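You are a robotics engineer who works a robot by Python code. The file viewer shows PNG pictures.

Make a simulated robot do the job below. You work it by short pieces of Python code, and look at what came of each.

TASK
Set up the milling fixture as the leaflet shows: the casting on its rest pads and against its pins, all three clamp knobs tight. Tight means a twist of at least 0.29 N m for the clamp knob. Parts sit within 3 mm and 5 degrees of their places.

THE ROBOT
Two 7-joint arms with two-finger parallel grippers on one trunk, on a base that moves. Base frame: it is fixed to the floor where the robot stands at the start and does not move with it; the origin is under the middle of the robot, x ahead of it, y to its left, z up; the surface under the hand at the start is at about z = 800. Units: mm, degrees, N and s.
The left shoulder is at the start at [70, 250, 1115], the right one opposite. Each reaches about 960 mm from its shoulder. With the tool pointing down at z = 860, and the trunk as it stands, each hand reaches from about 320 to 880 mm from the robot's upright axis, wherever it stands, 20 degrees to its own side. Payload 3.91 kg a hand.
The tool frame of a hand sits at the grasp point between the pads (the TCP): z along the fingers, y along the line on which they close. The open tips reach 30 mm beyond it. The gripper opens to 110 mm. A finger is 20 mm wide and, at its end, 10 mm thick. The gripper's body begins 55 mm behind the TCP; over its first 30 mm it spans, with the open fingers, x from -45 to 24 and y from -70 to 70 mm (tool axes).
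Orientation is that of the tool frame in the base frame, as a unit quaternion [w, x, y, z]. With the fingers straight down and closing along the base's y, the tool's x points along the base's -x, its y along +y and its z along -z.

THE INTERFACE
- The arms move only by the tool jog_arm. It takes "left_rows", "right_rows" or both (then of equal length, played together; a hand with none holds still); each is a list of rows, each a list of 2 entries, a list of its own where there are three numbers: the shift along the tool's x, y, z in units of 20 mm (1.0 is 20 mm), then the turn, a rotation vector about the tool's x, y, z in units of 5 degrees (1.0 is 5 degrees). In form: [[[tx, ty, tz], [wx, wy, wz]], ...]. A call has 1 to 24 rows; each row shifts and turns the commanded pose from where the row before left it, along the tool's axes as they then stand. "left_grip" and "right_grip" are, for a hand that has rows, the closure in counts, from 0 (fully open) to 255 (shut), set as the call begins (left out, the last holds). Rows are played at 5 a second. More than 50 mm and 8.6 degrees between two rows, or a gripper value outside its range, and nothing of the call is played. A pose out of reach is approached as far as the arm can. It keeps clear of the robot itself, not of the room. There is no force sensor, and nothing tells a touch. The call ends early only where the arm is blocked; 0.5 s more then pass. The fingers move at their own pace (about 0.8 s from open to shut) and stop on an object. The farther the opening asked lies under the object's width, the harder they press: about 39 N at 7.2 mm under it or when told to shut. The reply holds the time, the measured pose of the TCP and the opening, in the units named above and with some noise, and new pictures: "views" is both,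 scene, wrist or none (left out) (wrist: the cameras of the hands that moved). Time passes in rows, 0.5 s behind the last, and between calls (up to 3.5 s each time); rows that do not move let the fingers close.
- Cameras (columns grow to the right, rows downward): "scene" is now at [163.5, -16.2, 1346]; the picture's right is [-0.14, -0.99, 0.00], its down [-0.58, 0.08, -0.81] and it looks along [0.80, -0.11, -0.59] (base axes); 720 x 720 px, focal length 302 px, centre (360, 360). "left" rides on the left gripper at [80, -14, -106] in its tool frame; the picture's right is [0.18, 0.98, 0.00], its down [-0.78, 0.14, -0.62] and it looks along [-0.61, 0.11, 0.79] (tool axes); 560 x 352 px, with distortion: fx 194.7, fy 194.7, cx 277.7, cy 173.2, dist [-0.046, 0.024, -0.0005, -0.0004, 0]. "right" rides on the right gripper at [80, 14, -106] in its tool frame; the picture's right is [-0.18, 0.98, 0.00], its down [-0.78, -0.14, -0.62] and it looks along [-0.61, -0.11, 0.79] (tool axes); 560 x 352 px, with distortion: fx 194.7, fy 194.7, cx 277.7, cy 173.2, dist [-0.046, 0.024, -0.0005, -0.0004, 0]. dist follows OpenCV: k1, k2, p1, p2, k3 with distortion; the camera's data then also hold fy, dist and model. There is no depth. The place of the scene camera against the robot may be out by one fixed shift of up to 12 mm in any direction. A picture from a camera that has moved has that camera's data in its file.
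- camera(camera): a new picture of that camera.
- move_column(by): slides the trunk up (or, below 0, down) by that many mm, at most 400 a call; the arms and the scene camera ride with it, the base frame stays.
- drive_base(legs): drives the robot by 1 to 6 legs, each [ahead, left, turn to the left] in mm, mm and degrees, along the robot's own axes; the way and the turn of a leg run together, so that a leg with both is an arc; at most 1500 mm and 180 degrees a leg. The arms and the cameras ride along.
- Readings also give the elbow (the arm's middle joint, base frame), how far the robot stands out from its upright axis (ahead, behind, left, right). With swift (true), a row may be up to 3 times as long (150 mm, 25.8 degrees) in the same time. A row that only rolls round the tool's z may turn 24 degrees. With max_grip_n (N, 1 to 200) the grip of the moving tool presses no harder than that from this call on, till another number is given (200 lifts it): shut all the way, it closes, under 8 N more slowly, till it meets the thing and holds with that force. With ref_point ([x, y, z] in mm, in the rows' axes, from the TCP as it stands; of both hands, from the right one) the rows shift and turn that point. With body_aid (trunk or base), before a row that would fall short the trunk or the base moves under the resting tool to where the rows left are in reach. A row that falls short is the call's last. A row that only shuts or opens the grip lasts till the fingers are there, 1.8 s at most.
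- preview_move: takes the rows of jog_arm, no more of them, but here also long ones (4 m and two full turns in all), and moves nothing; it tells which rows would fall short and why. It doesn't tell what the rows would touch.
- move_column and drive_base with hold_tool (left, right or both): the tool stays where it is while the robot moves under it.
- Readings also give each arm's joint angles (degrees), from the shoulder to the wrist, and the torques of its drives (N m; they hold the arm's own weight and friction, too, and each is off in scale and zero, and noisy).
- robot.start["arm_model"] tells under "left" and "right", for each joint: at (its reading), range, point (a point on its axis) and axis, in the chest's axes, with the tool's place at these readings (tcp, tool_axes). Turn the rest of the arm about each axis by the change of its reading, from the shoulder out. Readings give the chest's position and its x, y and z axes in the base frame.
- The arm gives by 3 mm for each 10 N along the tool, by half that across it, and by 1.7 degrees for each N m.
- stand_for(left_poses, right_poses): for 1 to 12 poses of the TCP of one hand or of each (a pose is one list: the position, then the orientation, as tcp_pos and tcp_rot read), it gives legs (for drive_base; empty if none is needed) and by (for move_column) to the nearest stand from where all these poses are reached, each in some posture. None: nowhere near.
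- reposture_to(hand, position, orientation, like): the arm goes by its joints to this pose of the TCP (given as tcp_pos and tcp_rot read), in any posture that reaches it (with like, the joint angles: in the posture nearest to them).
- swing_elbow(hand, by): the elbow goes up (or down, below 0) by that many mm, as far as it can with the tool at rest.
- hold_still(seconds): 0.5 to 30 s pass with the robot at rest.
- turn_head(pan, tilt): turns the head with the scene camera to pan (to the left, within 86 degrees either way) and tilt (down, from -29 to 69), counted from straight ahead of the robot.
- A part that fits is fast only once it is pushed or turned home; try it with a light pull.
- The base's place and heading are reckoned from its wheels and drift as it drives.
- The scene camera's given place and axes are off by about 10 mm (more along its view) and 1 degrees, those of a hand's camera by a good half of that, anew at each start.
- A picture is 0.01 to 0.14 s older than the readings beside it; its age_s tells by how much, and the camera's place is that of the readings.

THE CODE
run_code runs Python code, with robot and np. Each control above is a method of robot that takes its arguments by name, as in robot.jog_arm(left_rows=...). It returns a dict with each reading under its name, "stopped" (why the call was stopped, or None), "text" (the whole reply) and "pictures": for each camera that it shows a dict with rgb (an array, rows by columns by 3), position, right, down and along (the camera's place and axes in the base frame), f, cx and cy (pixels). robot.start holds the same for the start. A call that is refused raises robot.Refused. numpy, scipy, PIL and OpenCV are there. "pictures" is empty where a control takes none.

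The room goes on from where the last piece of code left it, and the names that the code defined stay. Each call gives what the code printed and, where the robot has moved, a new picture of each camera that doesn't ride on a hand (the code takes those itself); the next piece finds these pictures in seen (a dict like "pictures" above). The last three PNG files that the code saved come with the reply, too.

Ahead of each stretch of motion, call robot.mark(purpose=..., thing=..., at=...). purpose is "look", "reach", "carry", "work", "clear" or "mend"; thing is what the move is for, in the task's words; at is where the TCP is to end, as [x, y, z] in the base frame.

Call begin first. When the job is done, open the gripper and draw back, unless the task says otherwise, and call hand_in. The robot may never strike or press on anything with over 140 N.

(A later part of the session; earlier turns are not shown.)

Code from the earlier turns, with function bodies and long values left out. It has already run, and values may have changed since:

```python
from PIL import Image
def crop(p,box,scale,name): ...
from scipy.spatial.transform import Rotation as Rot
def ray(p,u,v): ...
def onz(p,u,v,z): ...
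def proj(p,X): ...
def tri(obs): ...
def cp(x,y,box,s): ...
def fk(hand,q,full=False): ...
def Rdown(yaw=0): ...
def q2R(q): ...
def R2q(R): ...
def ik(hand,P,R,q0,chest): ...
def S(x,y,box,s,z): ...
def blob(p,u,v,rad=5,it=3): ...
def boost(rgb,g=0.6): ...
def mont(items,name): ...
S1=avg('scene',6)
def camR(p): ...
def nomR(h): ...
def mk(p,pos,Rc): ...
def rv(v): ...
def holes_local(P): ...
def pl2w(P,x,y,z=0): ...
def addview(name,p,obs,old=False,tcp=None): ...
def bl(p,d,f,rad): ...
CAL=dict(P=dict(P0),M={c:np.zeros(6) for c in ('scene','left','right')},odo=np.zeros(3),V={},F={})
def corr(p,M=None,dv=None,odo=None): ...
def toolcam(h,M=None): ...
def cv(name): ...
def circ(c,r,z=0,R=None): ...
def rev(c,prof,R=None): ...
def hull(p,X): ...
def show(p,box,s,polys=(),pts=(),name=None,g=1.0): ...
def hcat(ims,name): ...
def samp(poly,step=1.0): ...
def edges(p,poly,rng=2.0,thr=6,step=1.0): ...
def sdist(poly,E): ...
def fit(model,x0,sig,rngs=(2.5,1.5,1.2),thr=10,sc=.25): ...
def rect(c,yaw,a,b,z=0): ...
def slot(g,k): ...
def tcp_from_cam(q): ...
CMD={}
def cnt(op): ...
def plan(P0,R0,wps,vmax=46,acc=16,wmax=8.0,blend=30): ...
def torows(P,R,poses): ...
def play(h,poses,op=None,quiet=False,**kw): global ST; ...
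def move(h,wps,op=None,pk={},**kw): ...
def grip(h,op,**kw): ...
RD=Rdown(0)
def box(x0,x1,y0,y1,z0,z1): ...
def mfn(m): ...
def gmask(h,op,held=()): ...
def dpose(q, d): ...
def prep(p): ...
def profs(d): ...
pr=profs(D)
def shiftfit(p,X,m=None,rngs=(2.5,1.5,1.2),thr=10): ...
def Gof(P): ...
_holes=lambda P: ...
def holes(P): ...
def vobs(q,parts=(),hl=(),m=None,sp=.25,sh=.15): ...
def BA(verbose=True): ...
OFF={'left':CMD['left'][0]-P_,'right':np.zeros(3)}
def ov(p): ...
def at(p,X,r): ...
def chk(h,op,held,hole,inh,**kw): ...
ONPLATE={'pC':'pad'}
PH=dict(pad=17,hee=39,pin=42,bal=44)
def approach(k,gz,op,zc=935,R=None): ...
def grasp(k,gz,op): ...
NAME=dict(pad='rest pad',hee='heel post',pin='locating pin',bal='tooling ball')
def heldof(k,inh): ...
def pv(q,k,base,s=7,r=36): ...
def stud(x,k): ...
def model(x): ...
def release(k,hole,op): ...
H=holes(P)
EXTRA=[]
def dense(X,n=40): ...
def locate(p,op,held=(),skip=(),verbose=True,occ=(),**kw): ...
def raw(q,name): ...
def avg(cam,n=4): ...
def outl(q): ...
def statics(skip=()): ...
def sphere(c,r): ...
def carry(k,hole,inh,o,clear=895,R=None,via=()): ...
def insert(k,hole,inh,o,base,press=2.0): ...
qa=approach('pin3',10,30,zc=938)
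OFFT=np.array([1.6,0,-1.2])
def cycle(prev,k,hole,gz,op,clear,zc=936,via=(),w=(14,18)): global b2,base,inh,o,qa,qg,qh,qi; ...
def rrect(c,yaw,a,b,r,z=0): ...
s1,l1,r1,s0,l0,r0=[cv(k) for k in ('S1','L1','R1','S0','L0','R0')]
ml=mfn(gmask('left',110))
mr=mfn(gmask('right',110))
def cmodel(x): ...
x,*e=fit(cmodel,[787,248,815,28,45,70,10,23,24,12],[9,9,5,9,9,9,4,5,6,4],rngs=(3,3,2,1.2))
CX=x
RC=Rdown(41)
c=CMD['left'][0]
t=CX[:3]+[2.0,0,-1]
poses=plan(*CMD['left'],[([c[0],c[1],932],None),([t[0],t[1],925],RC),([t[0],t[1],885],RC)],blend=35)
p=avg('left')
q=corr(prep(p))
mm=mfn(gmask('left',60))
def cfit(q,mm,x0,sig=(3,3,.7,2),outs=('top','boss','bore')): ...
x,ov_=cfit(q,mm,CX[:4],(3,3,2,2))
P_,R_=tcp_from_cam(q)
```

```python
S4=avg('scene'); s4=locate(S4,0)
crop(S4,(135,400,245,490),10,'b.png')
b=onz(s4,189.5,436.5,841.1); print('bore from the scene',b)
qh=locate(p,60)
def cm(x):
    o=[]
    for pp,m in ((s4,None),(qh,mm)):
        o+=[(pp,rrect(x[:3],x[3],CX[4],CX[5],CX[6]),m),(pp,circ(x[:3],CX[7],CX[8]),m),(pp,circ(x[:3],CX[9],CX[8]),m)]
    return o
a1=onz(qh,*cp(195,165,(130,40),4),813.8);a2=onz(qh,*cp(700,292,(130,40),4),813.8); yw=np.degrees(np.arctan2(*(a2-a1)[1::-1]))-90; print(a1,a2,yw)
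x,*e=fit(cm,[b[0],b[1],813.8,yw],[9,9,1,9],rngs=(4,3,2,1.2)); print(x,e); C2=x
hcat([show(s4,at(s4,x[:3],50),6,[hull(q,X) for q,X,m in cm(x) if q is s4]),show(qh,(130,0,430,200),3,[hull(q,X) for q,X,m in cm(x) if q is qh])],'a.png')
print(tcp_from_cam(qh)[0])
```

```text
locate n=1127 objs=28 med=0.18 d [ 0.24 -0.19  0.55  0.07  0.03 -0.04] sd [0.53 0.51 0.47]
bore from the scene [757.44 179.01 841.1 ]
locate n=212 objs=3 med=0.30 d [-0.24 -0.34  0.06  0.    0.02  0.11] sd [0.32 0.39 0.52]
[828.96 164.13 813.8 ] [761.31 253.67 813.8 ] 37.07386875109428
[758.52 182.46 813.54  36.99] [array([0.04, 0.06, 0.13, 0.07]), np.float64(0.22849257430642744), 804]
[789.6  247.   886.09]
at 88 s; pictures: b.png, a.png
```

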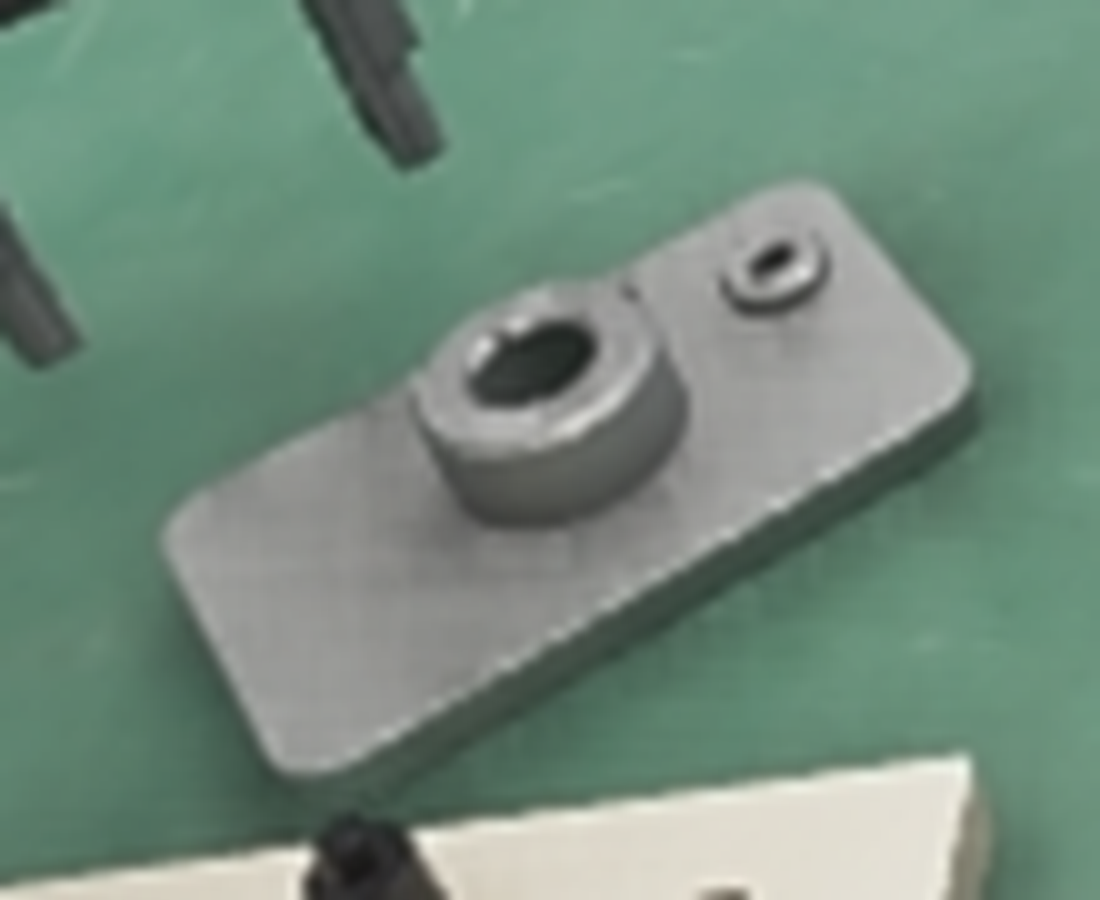

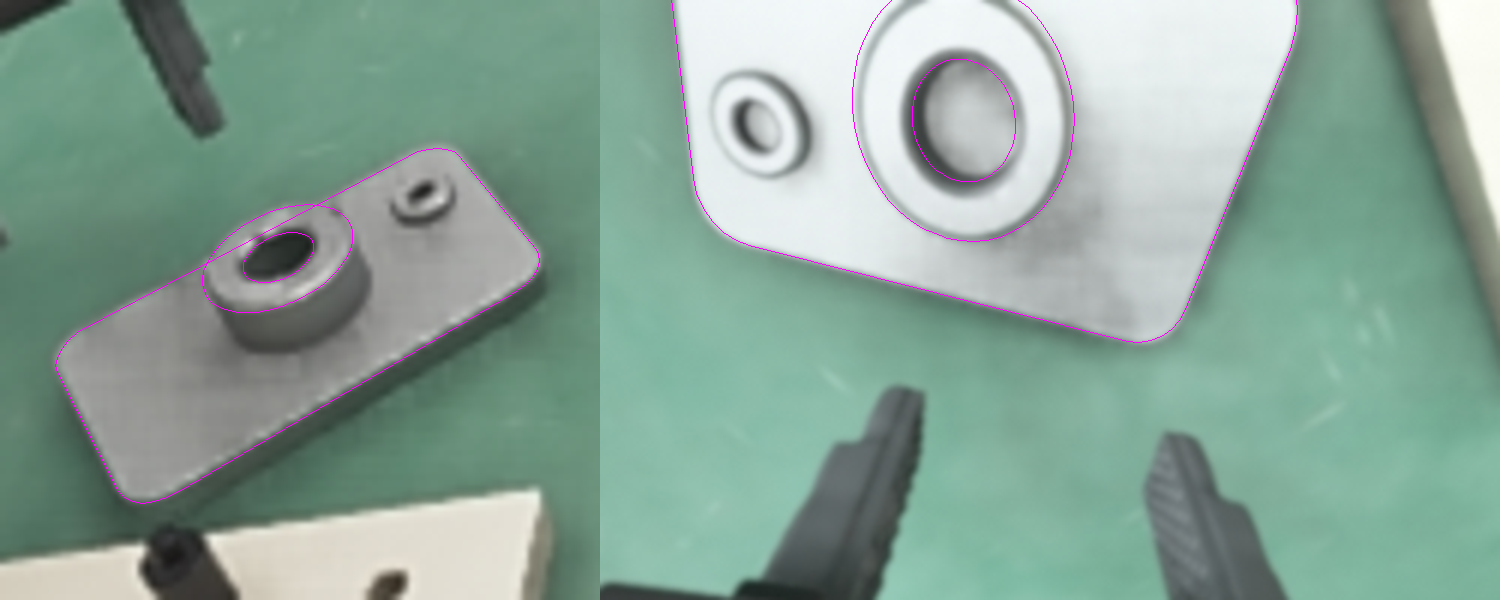

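```python
robot.mark(purpose='reach',thing='casting',at=[758.5,182.5,855])
RC=Rdown(35.7); off=np.array([1.9,-1.0,-1.0])
move('left',[(np.r_[C2[:2],880]+off,RC)],op=60)
p=avg('left'); qh=locate(p,60)
x,ov_=cfit(qh,mm,C2,(3,3,1,2),outs=('top','boss'))
P_,R_=tcp_from_cam(qh); print('tcp',P_,'cmd',CMD['left'][0],'casting-tcp',x[:3]-P_)
show(qh,(130,40,430,240),4,ov_,name='a.png',g=.8); C3=x
```

```text
t=89.0 left rows=5 cmd=[760.4 181.5 879. ] read-cmd=[-0.7  2.2  2.1] rot=[-0.2  0.2  0. ] op=60.0 q=[85, 49, -89, 97, -93, 88, -97] tq=[32.6, 1.09, 9.04, 0.22, 0.16, -0.02, 0.02]
locate n=365 objs=7 med=0.46 d [-0.94  0.22  1.69 -0.08  0.09 -0.05] sd [0.2  0.25 0.46]
casting [759.58 182.68 813.52  36.93] [array([0.07, 0.05, 0.2 , 0.08]), np.float64(0.293155920881181), 530]
tcp [759.75 182.8  880.75] cmd [760.42 181.46 879.  ] casting-tcp [ -0.17  -0.13 -67.23]
at 89 s; pictures: scene, a.png
```

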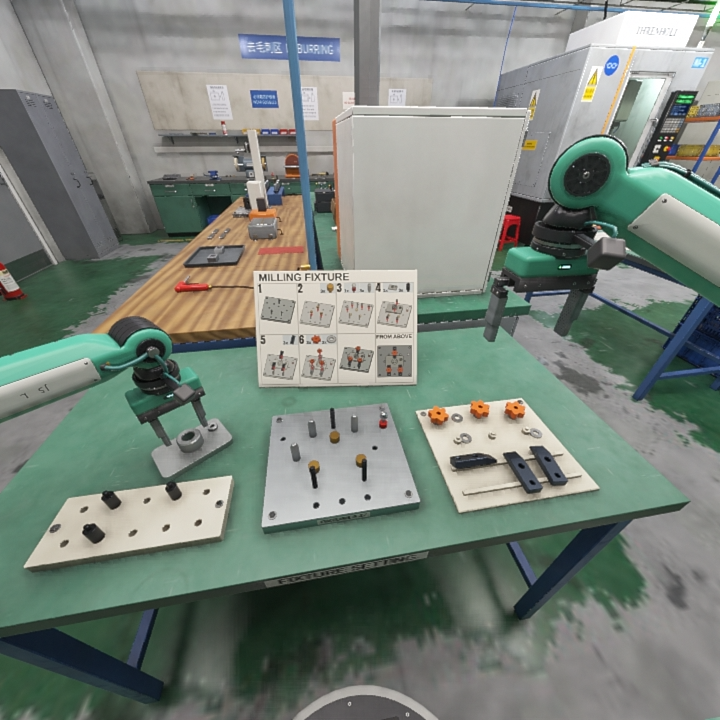

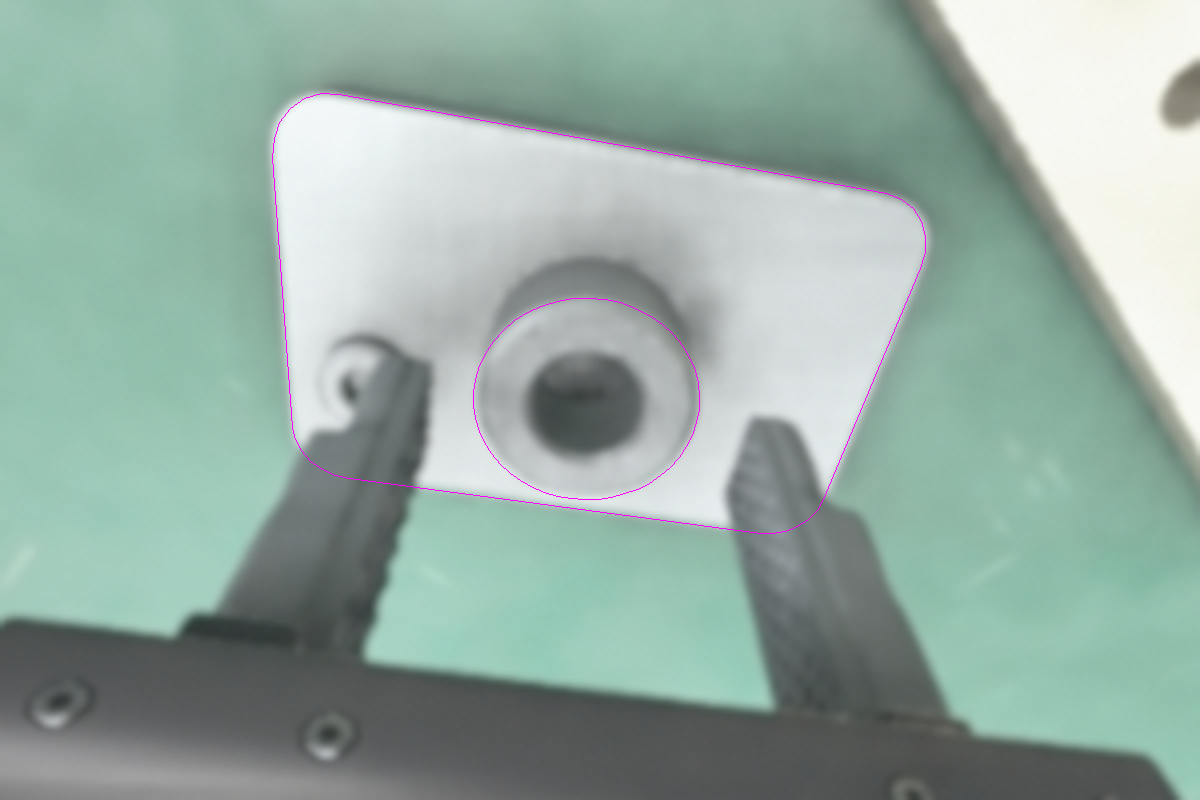

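```python
c=CMD['left'][0]
move('left',[(c+[-0.2,-0.1,-26.7],RC,14)],op=60)
r=grip('left',0); o=r['left_opening']; assert 42<o<49
P=CAL['P']; nest=pl2w(P,0,0,16.3+14)
robot.mark(purpose='carry',thing='casting',at=(nest+[0,0,40.5]).round(1).tolist())
c=CMD['left'][0]; t=pl2w(P,-2.5,-2.5)+[2.0,-0.5,0]
move('left',[(c+[0,0,15],RC,15),([c[0],c[1],956],RC),([t[0],t[1],956],RD),([t[0],t[1],926],RD,20)],op=0,pk=dict(blend=25,vmax=38,acc=12))
def castin(p,o,x0=None):
    """the casting's pose in the tool frame"""
    tc=prep(mk(p,toolcam('left')['position'],camR(toolcam('left')))); mm=mfn(gmask('left',o))
    def parts(x):
        R=np.diag([-1,1,-1.])@rv(x[3:6]); c=x[:3]
        return [c+rrect([0,0,0],0,*CX[4:7])@R.T, c+circ([0,0,0],CX[7],CX[8])@R.T, c+circ([0,0,0],12.3,CX[8])@R.T]
    x,*e=fit(lambda x:[(tc,X,mm) for X in parts(x)],[0,0,40.5,0,0,1.3] if x0 is None else x0,[2,1,1.5,1,1,3],rngs=(3,2,1.2)); print('in hand',x,e)
    return x,parts(x)
def castchk(o,x0=None,skip=('pL','pR','pC','fC')):
    p=avg('left'); x,X=castin(p,o,x0); q=locate(p,o,[np.vstack([X[0],X[0]+[0,0,14]]),X[1]],skip=skip)
    P_,R_=tcp_from_cam(q); c=P_+R_@x[:3]; R=rv([0,0,-P['pyaw']])@R_@np.diag([-1,1,-1.])@rv(x[3:6])
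    loc=rv([0,0,-P['pyaw']])@(c-pl2w(P,0,0)); ang=np.degrees(Rot.from_matrix(R).as_rotvec())
    print('casting top centre in the plate',loc,'angles',ang,'cmd-actual',CMD['left'][0]-P_)
    show(q,(60,0,500,240),3,outl(q)+[hull(q,P_+Y@R_.T) for Y in X],name='a.png',g=.8)
    return x,loc,ang,q
xin,loc,ang,q=castchk(o)
```

```text
t=90.0 left rows=3 cmd=[760.2 181.4 852.3] read-cmd=[0.4 1.7 0. ] rot=[-0.2  0.2  0. ] op=60.0 q=[83, 49, -90, 96, -95, 85, -97] tq=[32.94, 1.66, 8.76, 0.73, 0.04, -0.04, 0.05]
t=91.1 left rows=1 cmd=[760.2 181.4 852.3] read-cmd=[-0.7  2.4 -0.3] rot=[-0.   0.1  0. ] op=45.7 q=[84, 49, -91, 96, -94, 85, -97] tq=[32.87, 1.54, 8.88, 1.35, -0.09, -0.21, 0.12]
t=94.6 left rows=15 cmd=[ 687.9 -119.8  926. ] read-cmd=[-2.2  0.1  0. ] rot=[ 0.  -0.2  0.2] op=45.7 q=[90, 16, -89, 98, -90, 91, -98] tq=[40.32, -0.15, 10.71, -0.25, 0.09, 0.04, 0.03]
in hand [-1.23 -0.74 40.84 -1.05 -0.22  0.93] [array([0.06, 0.05, 0.14, 0.14, 0.13, 0.06]), np.float64(0.1580716758915255), 477]
locate n=507 objs=12 med=0.30 d [ 0.63 -0.15  0.64  0.19 -0.03  0.08] sd [0.12 0.12 0.15]
casting top centre in the plate [-1.79 -4.59 60.62] angles [-0.96 -0.34 -0.19] cmd-actual [2.57 0.92 0.13]
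at 95 s; pictures: scene, a.png
```

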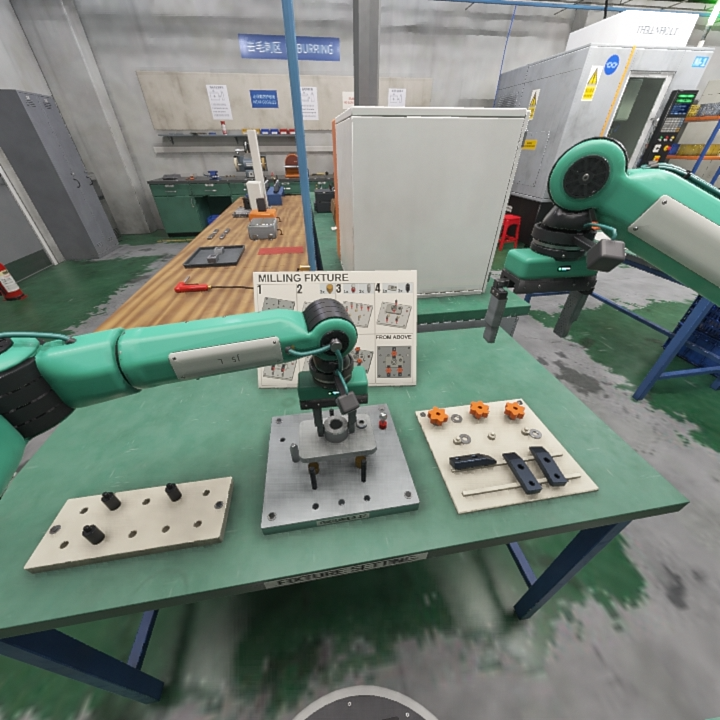

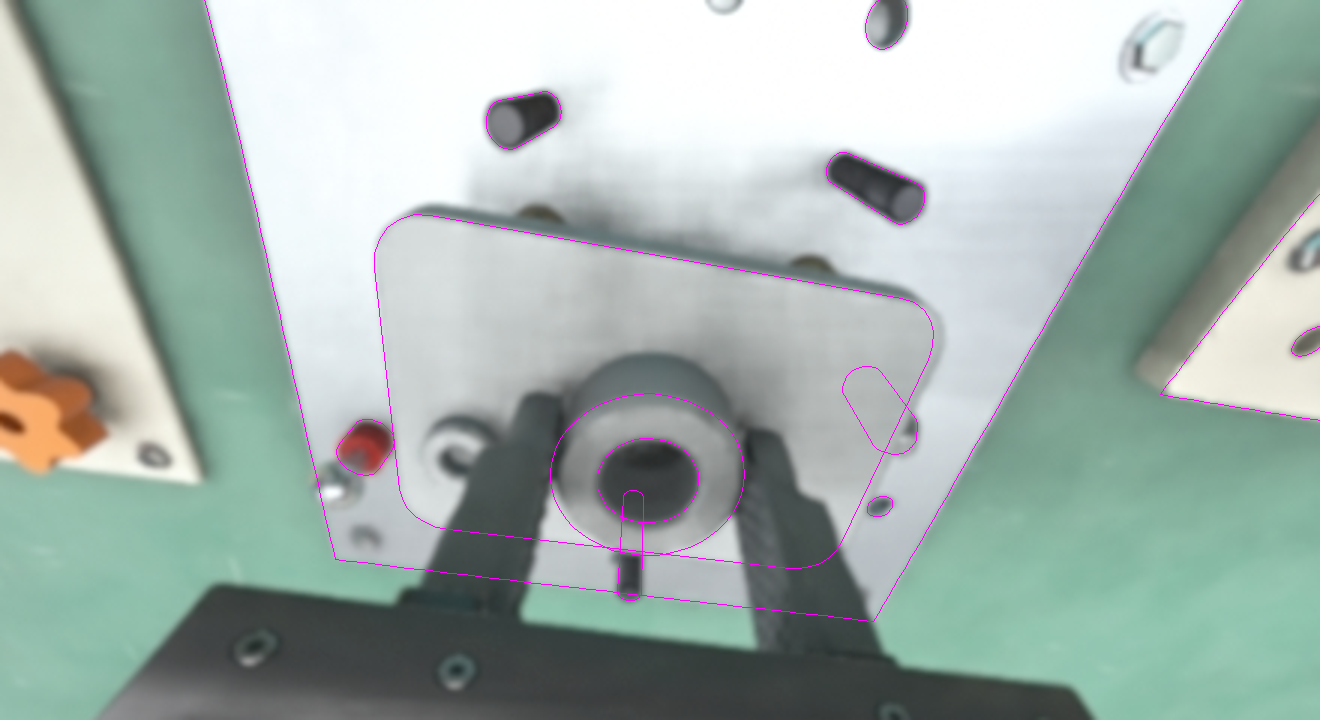

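```python
c=CMD['left'][0]; Rp=rv([0,0,P['pyaw']]); lo=np.array([-1.8,-4.1,60.6])
RD2=Rdown(0.15)
w1=c+Rp@(np.array([-2.2,-2.7,45])-lo); w2=c+Rp@(np.array([-2.0,-2.5,30.0])-lo); w3=c+Rp@(np.array([1.3,1.7,29.8])-lo)
poses=plan(*CMD['left'],[(w1,RD2,12),(w2,RD2,7)],blend=3)
poses+=[(w2+(w3-w2)*a,RD2) for a in (0.15,0.5,0.85,1.0)]
play('left',poses,op=0)
xin,loc,ang,q=castchk(o,xin)
S5=avg('scene'); R5=avg('right')
hcat([show(S5,(280,400,390,500),7,g=.8),show(R5,(370,10,520,130),5.5,g=.8)],'b.png')
```

```text
t=96.7 left rows=9 cmd=[ 690.8 -113.9  895.2] read-cmd=[-1.4  0.2  0. ] rot=[-0.2 -0.  -0. ] op=45.7 q=[88, 17, -91, 98, -93, 89, -99] tq=[39.83, 1.46, 10.45, -0.1, -0.26, 0.25, 0.05]
in hand [-1.09 -0.51 40.73 -0.41  0.04  1.11] [array([0.06, 0.06, 0.15, 0.14, 0.13, 0.06]), np.float64(0.16453512555890892), 454]
locate n=443 objs=10 med=0.37 d [-0.81 -0.08 -0.27  0.13  0.04  0.03] sd [0.09 0.12 0.14]
casting top centre in the plate [ 2.77  1.64 30.27] angles [-0.37  0.08 -0.01] cmd-actual [ 0.86  0.64 -0.22]
at 97 s; pictures: scene, a.png, b.png
```

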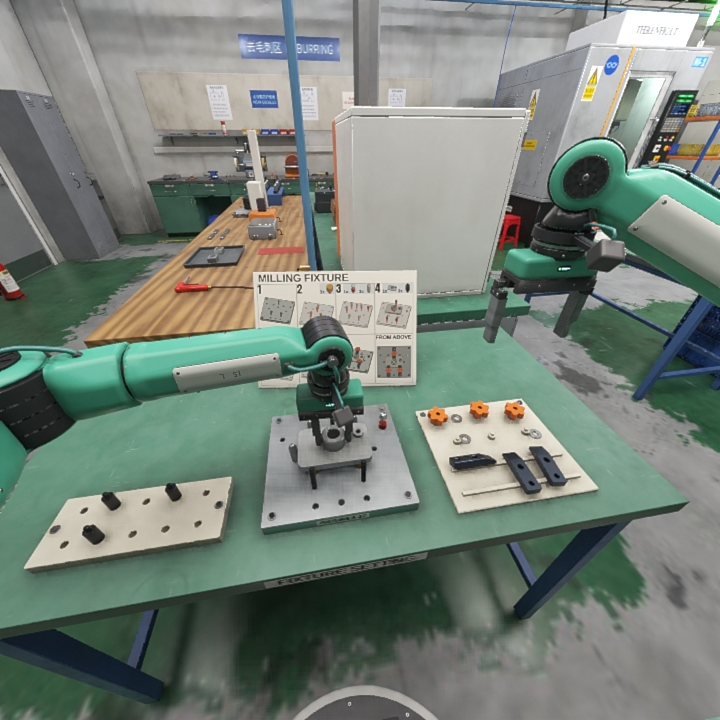

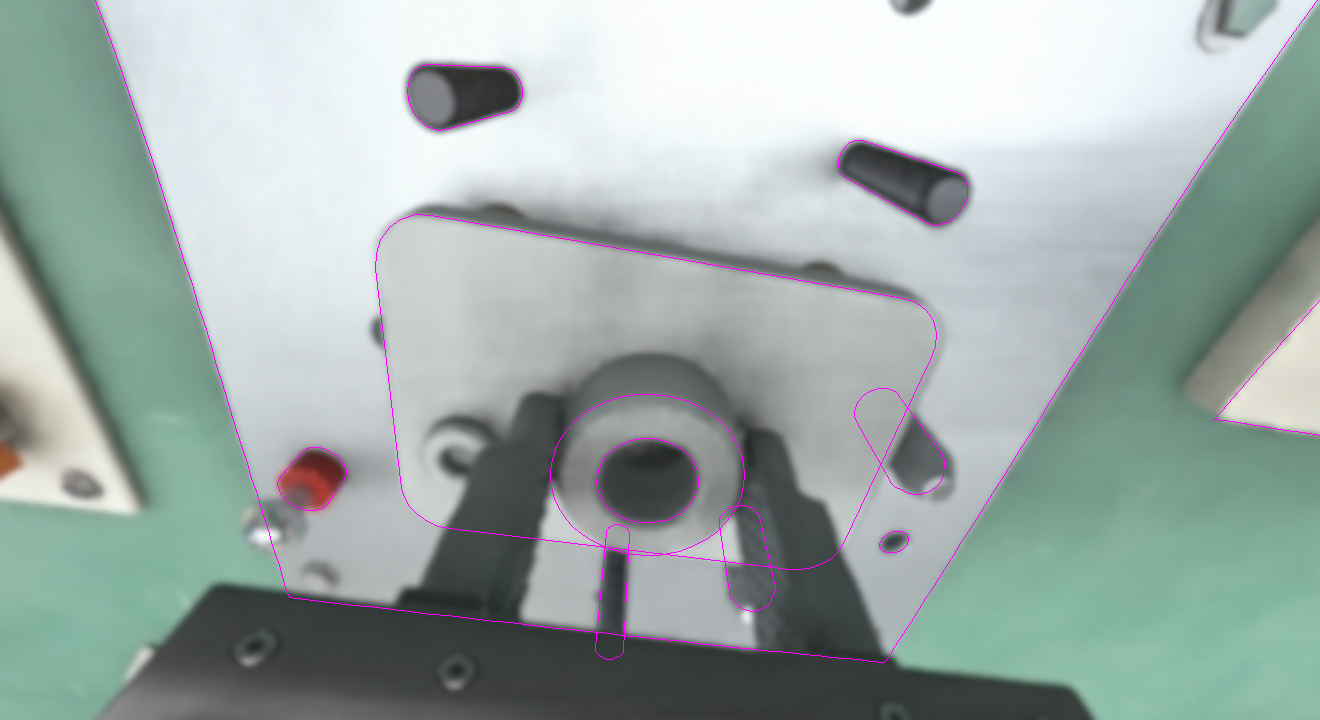

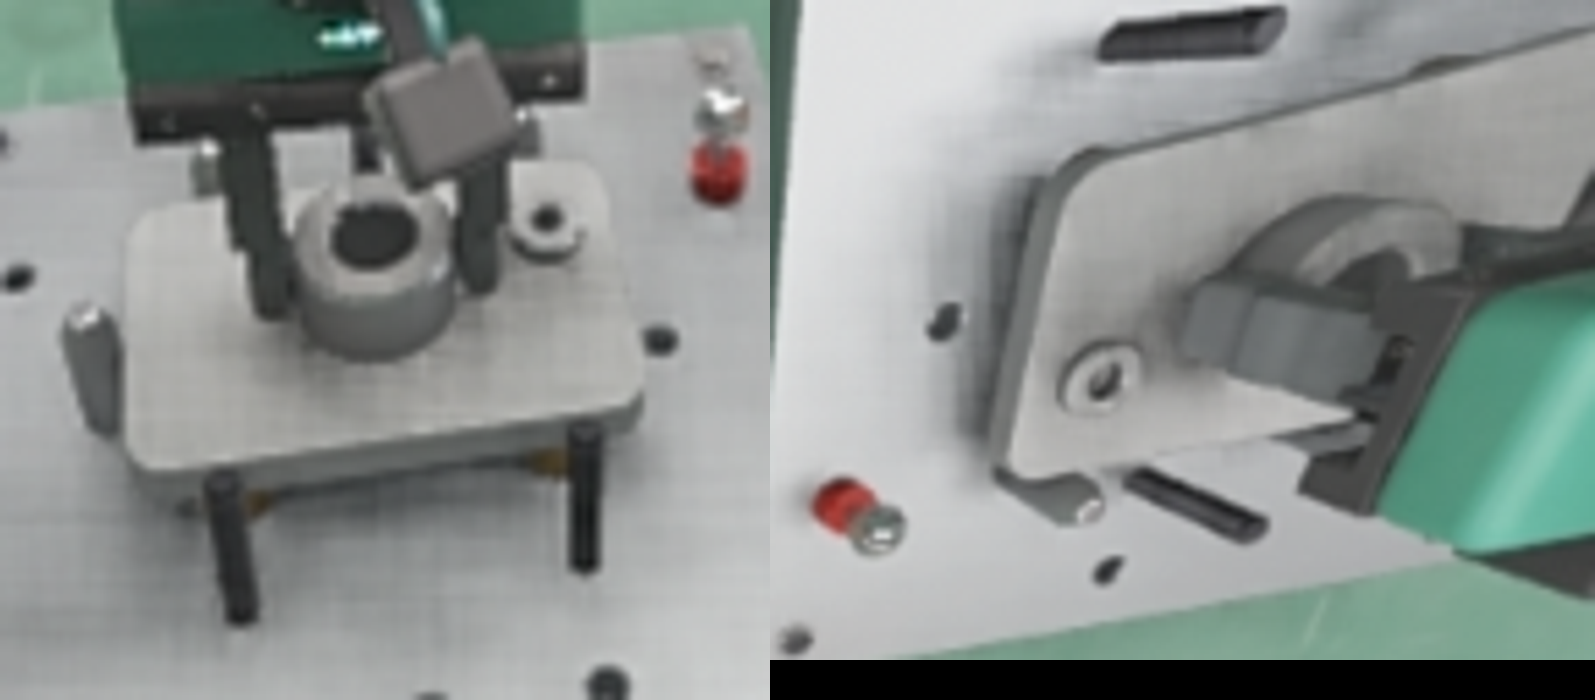

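```python
def castX(loc,yaw=0):
    c=pl2w(P,loc[0],loc[1],loc[2]); return [np.vstack([rrect(c,P['pyaw']+yaw,*CX[4:7]),rrect(c,P['pyaw']+yaw,*CX[4:7],-14)]),rev(c,[(23.4,0),(23.4,27.3)])]
def handX(h,op=60):
    P_,R_=CMD[h]; return [P_+b@R_.T for b in (box(-12,12,-op/2-20,op/2+20,-55,30),box(-45,24,-72,72,-150,-55),box(55,105,-40,40,-140,-85))]
s5=locate(S5,0,occ=castX(loc)+handX('left'),skip=['pL','pR','pC','fC','sL','bL','bR']); r5=locate(R5,110,occ=castX(loc)+handX('left'),skip=['pL','pR','pC','fC','sL','bL','bR'])
def tops(views,ks=('sL','bL','bR'),name='a.png'):
    ims=[]
    for k in ks:
        for v in views:
            X=H[k]+[0,0,30]; ims.append(show(v,at(v,X,16),8,[hull(v,rev(H[k],pr['pin']))],pts=proj(v,H[k]+[0,0,40.6]),g=.8))
    W=len(views)*256; o=Image.new('RGB',(W,256*len(ks)))
    for i,im in enumerate(ims): o.paste(im,((i%len(views))*256,(i//len(views))*256))
    o.save(name)
tops([s5,r5,q])
def cm(x): return [(pp,rrect(pl2w(P,x[0],x[1],x[2]),P['pyaw']+x[3],*CX[4:7]),None) for pp in (s5,r5)]
print(fit(cm,[2,1.5,30.3,0],[3,3,2,2]))
```

```text
locate n=848 objs=20 med=0.18 d [-0.04 -0.18  0.36  0.07 -0.01 -0.03] sd [0.58 0.52 0.49]
locate n=230 objs=5 med=0.17 d [ 0.17 -0.44 -0.08 -0.06 -0.06 -0.04] sd [0.55 0.48 0.65]
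(array([ 3.26,  2.59, 30.64, -0.  ]), array([0.11, 0.17, 0.21, 0.12]), np.float64(0.20897702258027406), 441)
at 97 s; pictures: a.png
```

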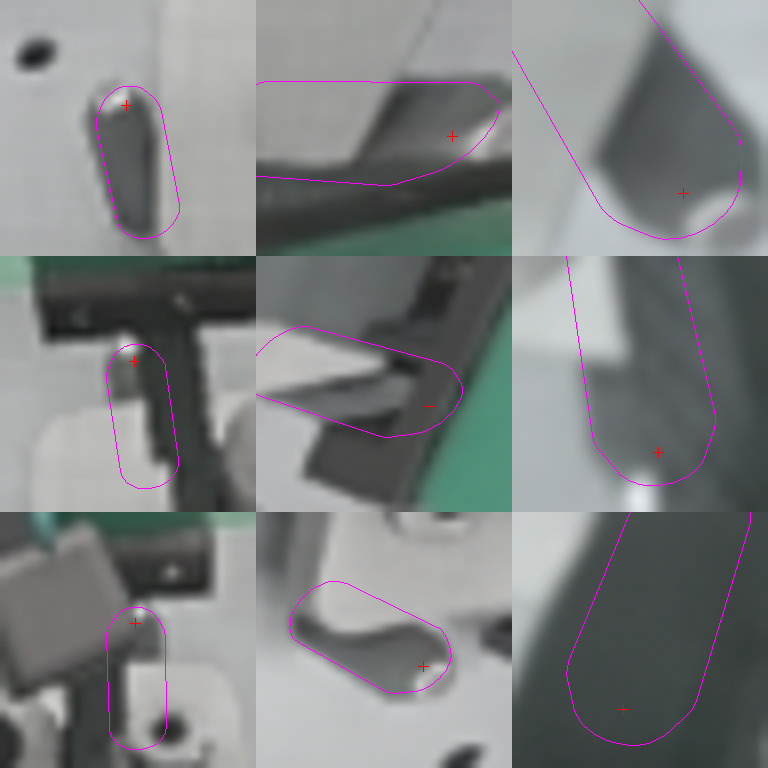

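```python
c=CMD['left'][0]; d=Rp@np.array([-2.3,-1.2,-0.7])
play('left',[(c+d*[.5,.5,0],RD2),(c+d,RD2)],op=0)
xin,loc,ang,q=castchk(o,xin)
S5=avg('scene'); R5=avg('right'); sk=['pL','pR','pC','fC','sL','bL','bR']
s5=locate(S5,0,occ=castX(loc)+handX('left'),skip=sk); r5=locate(R5,110,occ=castX(loc)+handX('left'),skip=sk)
print(fit(cm,[loc[0],loc[1],30.3,0],[3,3,2,2]))
tops([s5,r5,q],name='b.png')
```

```text
t=97.9 left rows=2 cmd=[ 688.6 -115.2  894.5] read-cmd=[-1.1  0.7  0.6] rot=[-0.1 -0.1 -0. ] op=45.7 q=[88, 17, -91, 98, -93, 89, -99] tq=[40.9, 0.73, 10.96, 0.66, 0.1, 0.03, 0.08]
in hand [-0.41 -0.57 38.71  0.94  1.36  1.35] [array([0.05, 0.07, 0.11, 0.13, 0.16, 0.07]), np.float64(0.1992962521297006), 466]
locate n=451 objs=11 med=0.32 d [0.34 0.4  0.43 0.18 0.01 0.12] sd [0.08 0.11 0.14]
casting top centre in the plate [-0.31  1.17 31.67] angles [1.13 1.31 0.18] cmd-actual [ 1.03 -0.06 -0.29]
locate n=843 objs=20 med=0.18 d [ 0.   -0.3   0.36  0.07 -0.   -0.02] sd [0.58 0.52 0.49]
locate n=229 objs=5 med=0.18 d [ 0.17 -0.43 -0.16 -0.07 -0.06 -0.04] sd [0.55 0.48 0.65]
(array([ 1.08,  2.2 , 29.9 , -0.02]), array([0.12, 0.15, 0.21, 0.12]), np.float64(0.22479330017893107), 442)
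at 98 s; pictures: scene, a.png, b.png
```

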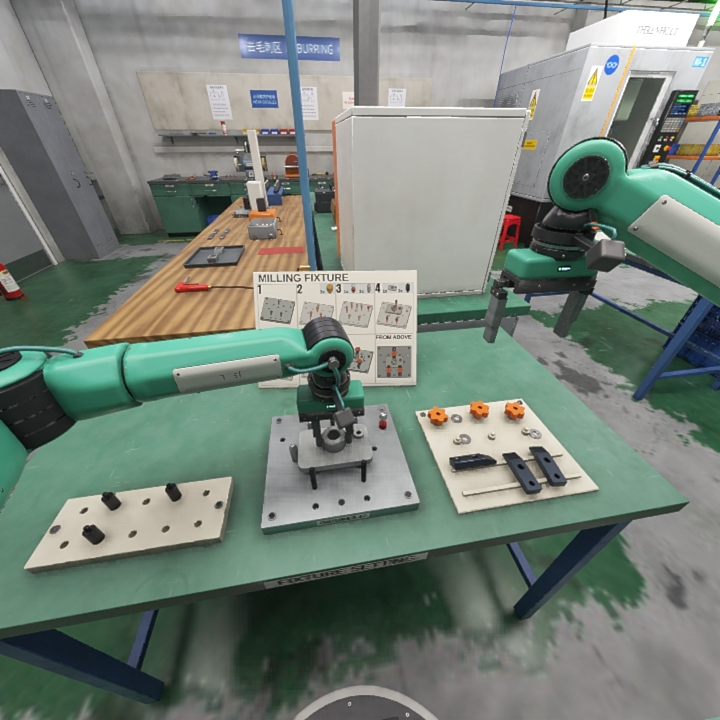

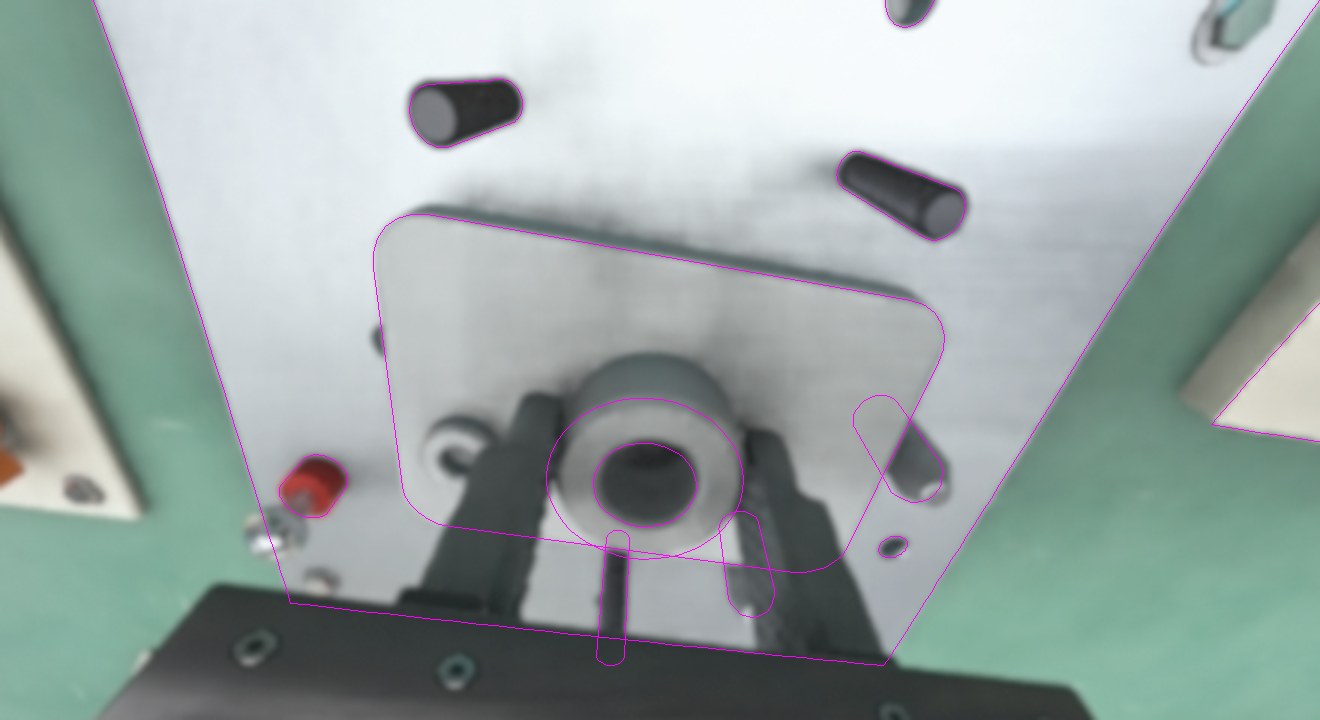

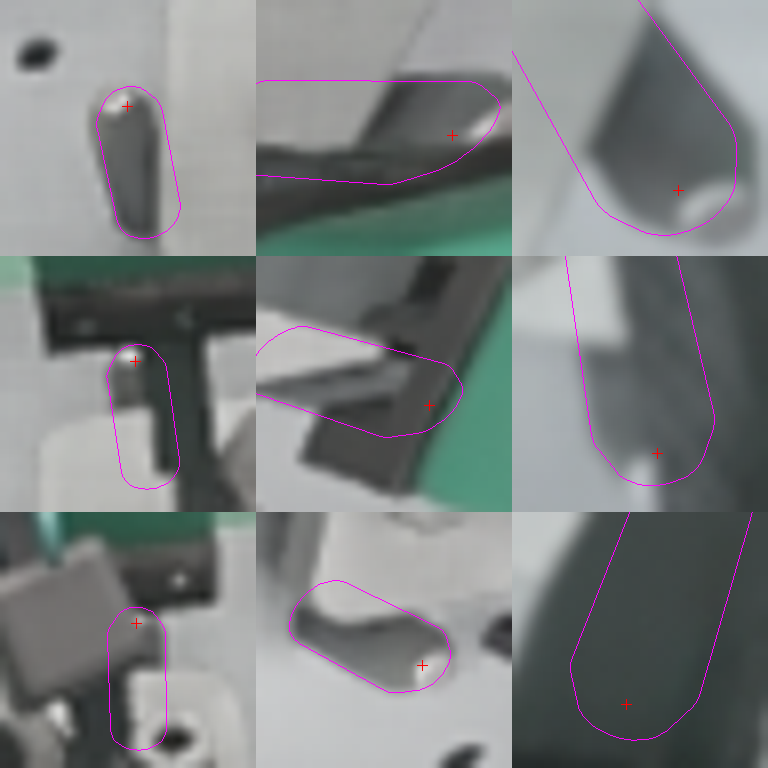

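```python
c=CMD['left'][0]; d=Rp@np.array([0,-0.9,-0.6])
play('left',[(c+d,RD2)],op=0)
robot.mark(purpose='clear',thing='casting',at=(nest+[0,0,95]).round(1).tolist())
grip('left',56)
for k in ('pL','pR','pC'): ONPLATE[k]=None
def approach(k,gz,op,zc=935,R=None,op0=None):
    R=RD if R is None else R
    H=holes(CAL['P']); c=CMD['left'][0]; t=H['t'+k]+OFFT
    robot.mark(purpose='reach',thing=NAME[k[:3]],at=(H['t'+k]+[0,0,30+gz]).round(1).tolist())
    hz=t[2]+30+max(PH[k[:3]]+8,28)
    poses=plan(*CMD['left'],[([c[0],c[1],zc],None),([t[0],t[1],zc],R),([t[0],t[1],hz],R)],blend=35)
    if op0:
        n=next(i for i,a in enumerate(poses) if a[0][2]>op0[1])+1; play('left',poses[:n],op=op0[0]); poses=poses[n:]
    play('left',poses,op=op)
    p=avg('left'); q=locate(p,op,skip=SKIP)
    P_,R_=tcp_from_cam(q); OFF['left']=CMD['left'][0]-P_; print('OFF',OFF['left'])
    return q
SKIP=['sL','bL','bR','sR']
# the boss is 17 mm deep between the fingers: they must stay open till they are above it
qa=approach('heel3',10,30,zc=950,op0=(56,915))
S6=avg('scene'); R6=avg('right')
s5=locate(S6,0,occ=castX(loc)+handX('left'),skip=sk); r5=locate(R6,110,occ=castX(loc)+handX('left'),skip=sk)
x,*e=fit(cm,[.7,1,30,0],[3,3,2,2]); print(x,e); CL=x
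hcat([show(s5,(280,400,390,500),7,[hull(s5,cm(x)[0][1])]+[hull(s5,rev(H[k],pr['pin'])) for k in ('sL','bL','bR')],g=.8),show(r5,(400,10,550,130),5.5,[hull(r5,cm(x)[0][1])]+[hull(r5,rev(H[k],pr['pin'])) for k in ('sL','bL','bR')],g=.8)],'b.png')
hcat([pv(qa,'heel3',H['theel3'])],'a.png')
```

```text
t=98.5 left rows=1 cmd=[ 688.6 -116.1  893.9] read-cmd=[-1.8  1.5  1.4] rot=[-0.1 -0.1  0.1] op=45.7 q=[88, 17, -91, 98, -93, 89, -99] tq=[40.08, 0.18, 10.35, 0.76, -0.01, 0.09, 0.09]
t=99.1 left rows=1 cmd=[ 688.6 -116.1  893.9] read-cmd=[-1.6  1.7  1.8] rot=[-0.1 -0.   0.1] op=55.9 q=[88, 17, -91, 98, -93, 89, -99] tq=[36.03, -0.05, 8.66, 0.43, 0.06, 0.0, 0.07]
t=100.1 left rows=2 cmd=[ 688.6 -116.1  921.6] read-cmd=[-2.   1.   0.2] rot=[ 0.1 -0.1 -0. ] op=55.9 q=[90, 17, -89, 98, -91, 91, -99] tq=[35.76, 0.06, 8.64, -0.21, 0.04, -0.01, 0.03]
t=103.0 left rows=10 cmd=[640.6 172.1 895.9] read-cmd=[-0.4  1.   1.3] rot=[0.1 0.  0.1] op=30.7 q=[86, 60, -89, 120, -94, 88, -120] tq=[26.74, 0.98, 7.9, 0.41, 0.11, 0.1, 0.12]
locate n=712 objs=14 med=0.30 d [0.21 0.1  0.82 0.08 0.11 0.04] sd [0.11 0.1  0.09]
OFF [ 0.8  -0.82 -0.81]
locate n=829 objs=21 med=0.17 d [ 0.21 -0.24  0.5   0.07  0.03 -0.03] sd [0.55 0.53 0.49]
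locate n=319 objs=6 med=0.18 d [-0.49  0.17 -0.06 -0.02 -0.   -0.05] sd [0.52 0.41 0.64]
[ 0.56  1.74 28.26 -0.1 ] [array([0.12, 0.16, 0.2 , 0.12]), np.float64(0.20704163617936855), 496]
at 103 s; pictures: scene, b.png, a.png
```

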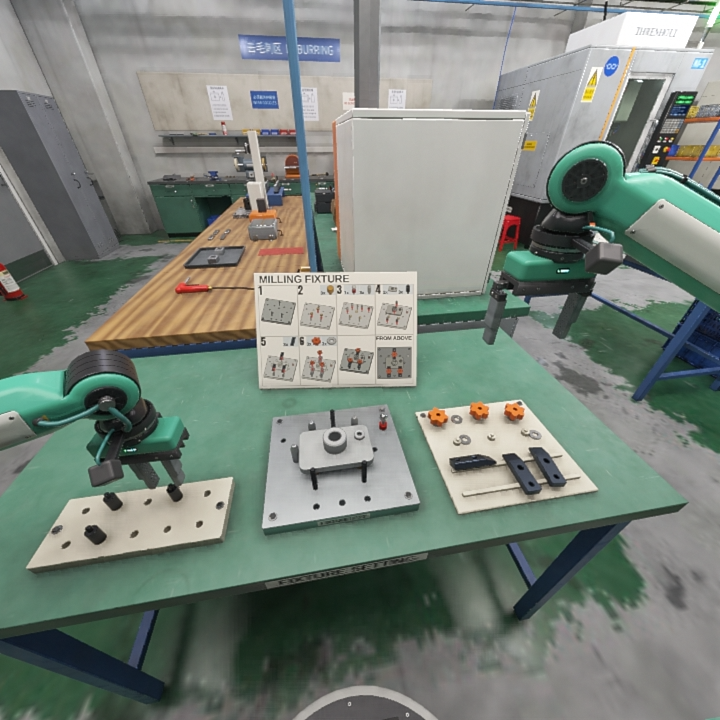

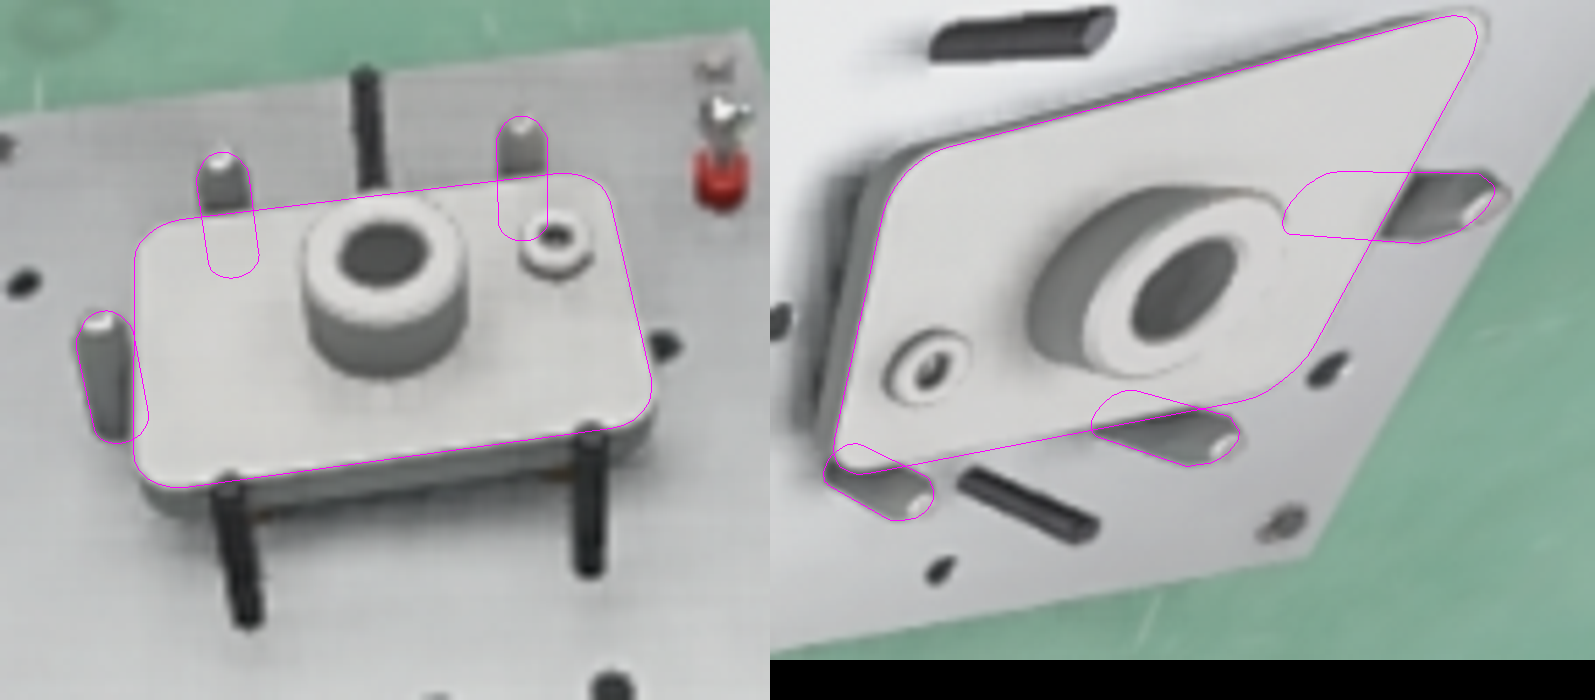

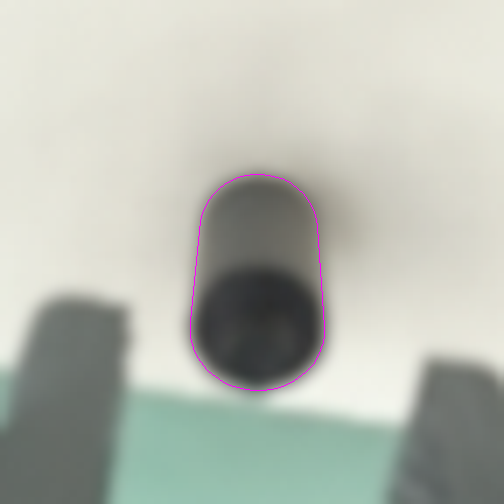

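```python
def cm2(x):
    c=pl2w(P,x[0],x[1],x[2]); o=[]
    for pp in (s5,r5): o+=[(pp,rrect(c,P['pyaw']+x[3],*CX[4:7]),None),(pp,circ(c,12.3,27.3),None),(pp,circ(c,12.3,27.3),None),(pp,rev(c,[(23.3,0),(23.3,26.5),(22.5,27.3)]),None)]
    return o
x,*e=fit(cm2,[.5,1,29.5,0],[3,3,2,2]); print(x,e); CL=x
c=pl2w(P,*CL[:3]); EXTRA[:]=[('ctop',rrect(c,P['pyaw']+CL[3],*CX[4:7])),('cbore',circ(c,12.3,27.3))]
_loc=locate
def locate(p,op,held=(),skip=(),verbose=True,occ=(),**kw):
    return _loc(p,op,held,skip=list(skip)+['sR','sL','bL','bR'],verbose=verbose,occ=occ)
qg,inh,o=grasp('heel3',10,30)
assert 14<o<18
OFFP=np.array([2.0,-0.2,-0.6])
qh,base=carry('heel3','fC',inh,o,clear=908)
hcat([pv(qg,'heel3',H['theel3'],6),pv(qh,'heel3',base,6)],'a.png')
show(qh,(60,0,500,240),3,outl(qh)+[hull(qh,circ(H['fC'],5.6))],name='b.png',g=.8)
```

```text
[-0.56  1.27 29.26  0.15] [array([0.11, 0.11, 0.15, 0.18]), np.float64(0.30649117941831855), 834]
t=104.1 left rows=4 cmd=[639.8 171.3 859.3] read-cmd=[-0.9  2.4  0.8] rot=[0.1 0.  0.1] op=30.7 q=[82, 59, -91, 119, -97, 85, -119] tq=[27.17, 1.89, 8.2, 1.31, 0.01, -0.03, 0.08]
t=104.7 left rows=1 cmd=[639.8 171.3 859.3] read-cmd=[-0.9  2.5  1.1] rot=[0.  0.2 0.1] op=16.7 q=[82, 59, -91, 119, -97, 85, -119] tq=[26.36, 1.72, 7.91, 0.96, 0.02, 0.01, 0.04]
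locate n=637 objs=12 med=0.34 d [ 1.06 -0.58 -0.02 -0.07  0.12  0.01] sd [0.07 0.07 0.07]
in hand [-0.76 -0.32 40.87]
t=108.3 left rows=13 cmd=[ 791.4 -114.6  887.7] read-cmd=[-2.  -0.2  0.1] rot=[0.1 0.2 0.1] op=16.7 q=[86, 12, -90, 77, -94, 89, -115] tq=[41.11, 0.38, 8.9, 0.85, 0.15, 0.0, 0.04]
locate n=266 objs=4 med=0.19 d [ 1.25  0.23  0.83  0.03 -0.07 -0.1 ] sd [0.15 0.13 0.16]
base-hole [ 0.62 -0.87 23.03] OFF [ 1.4   0.82 -0.63]
at 108 s; pictures: scene, a.png, b.png
```

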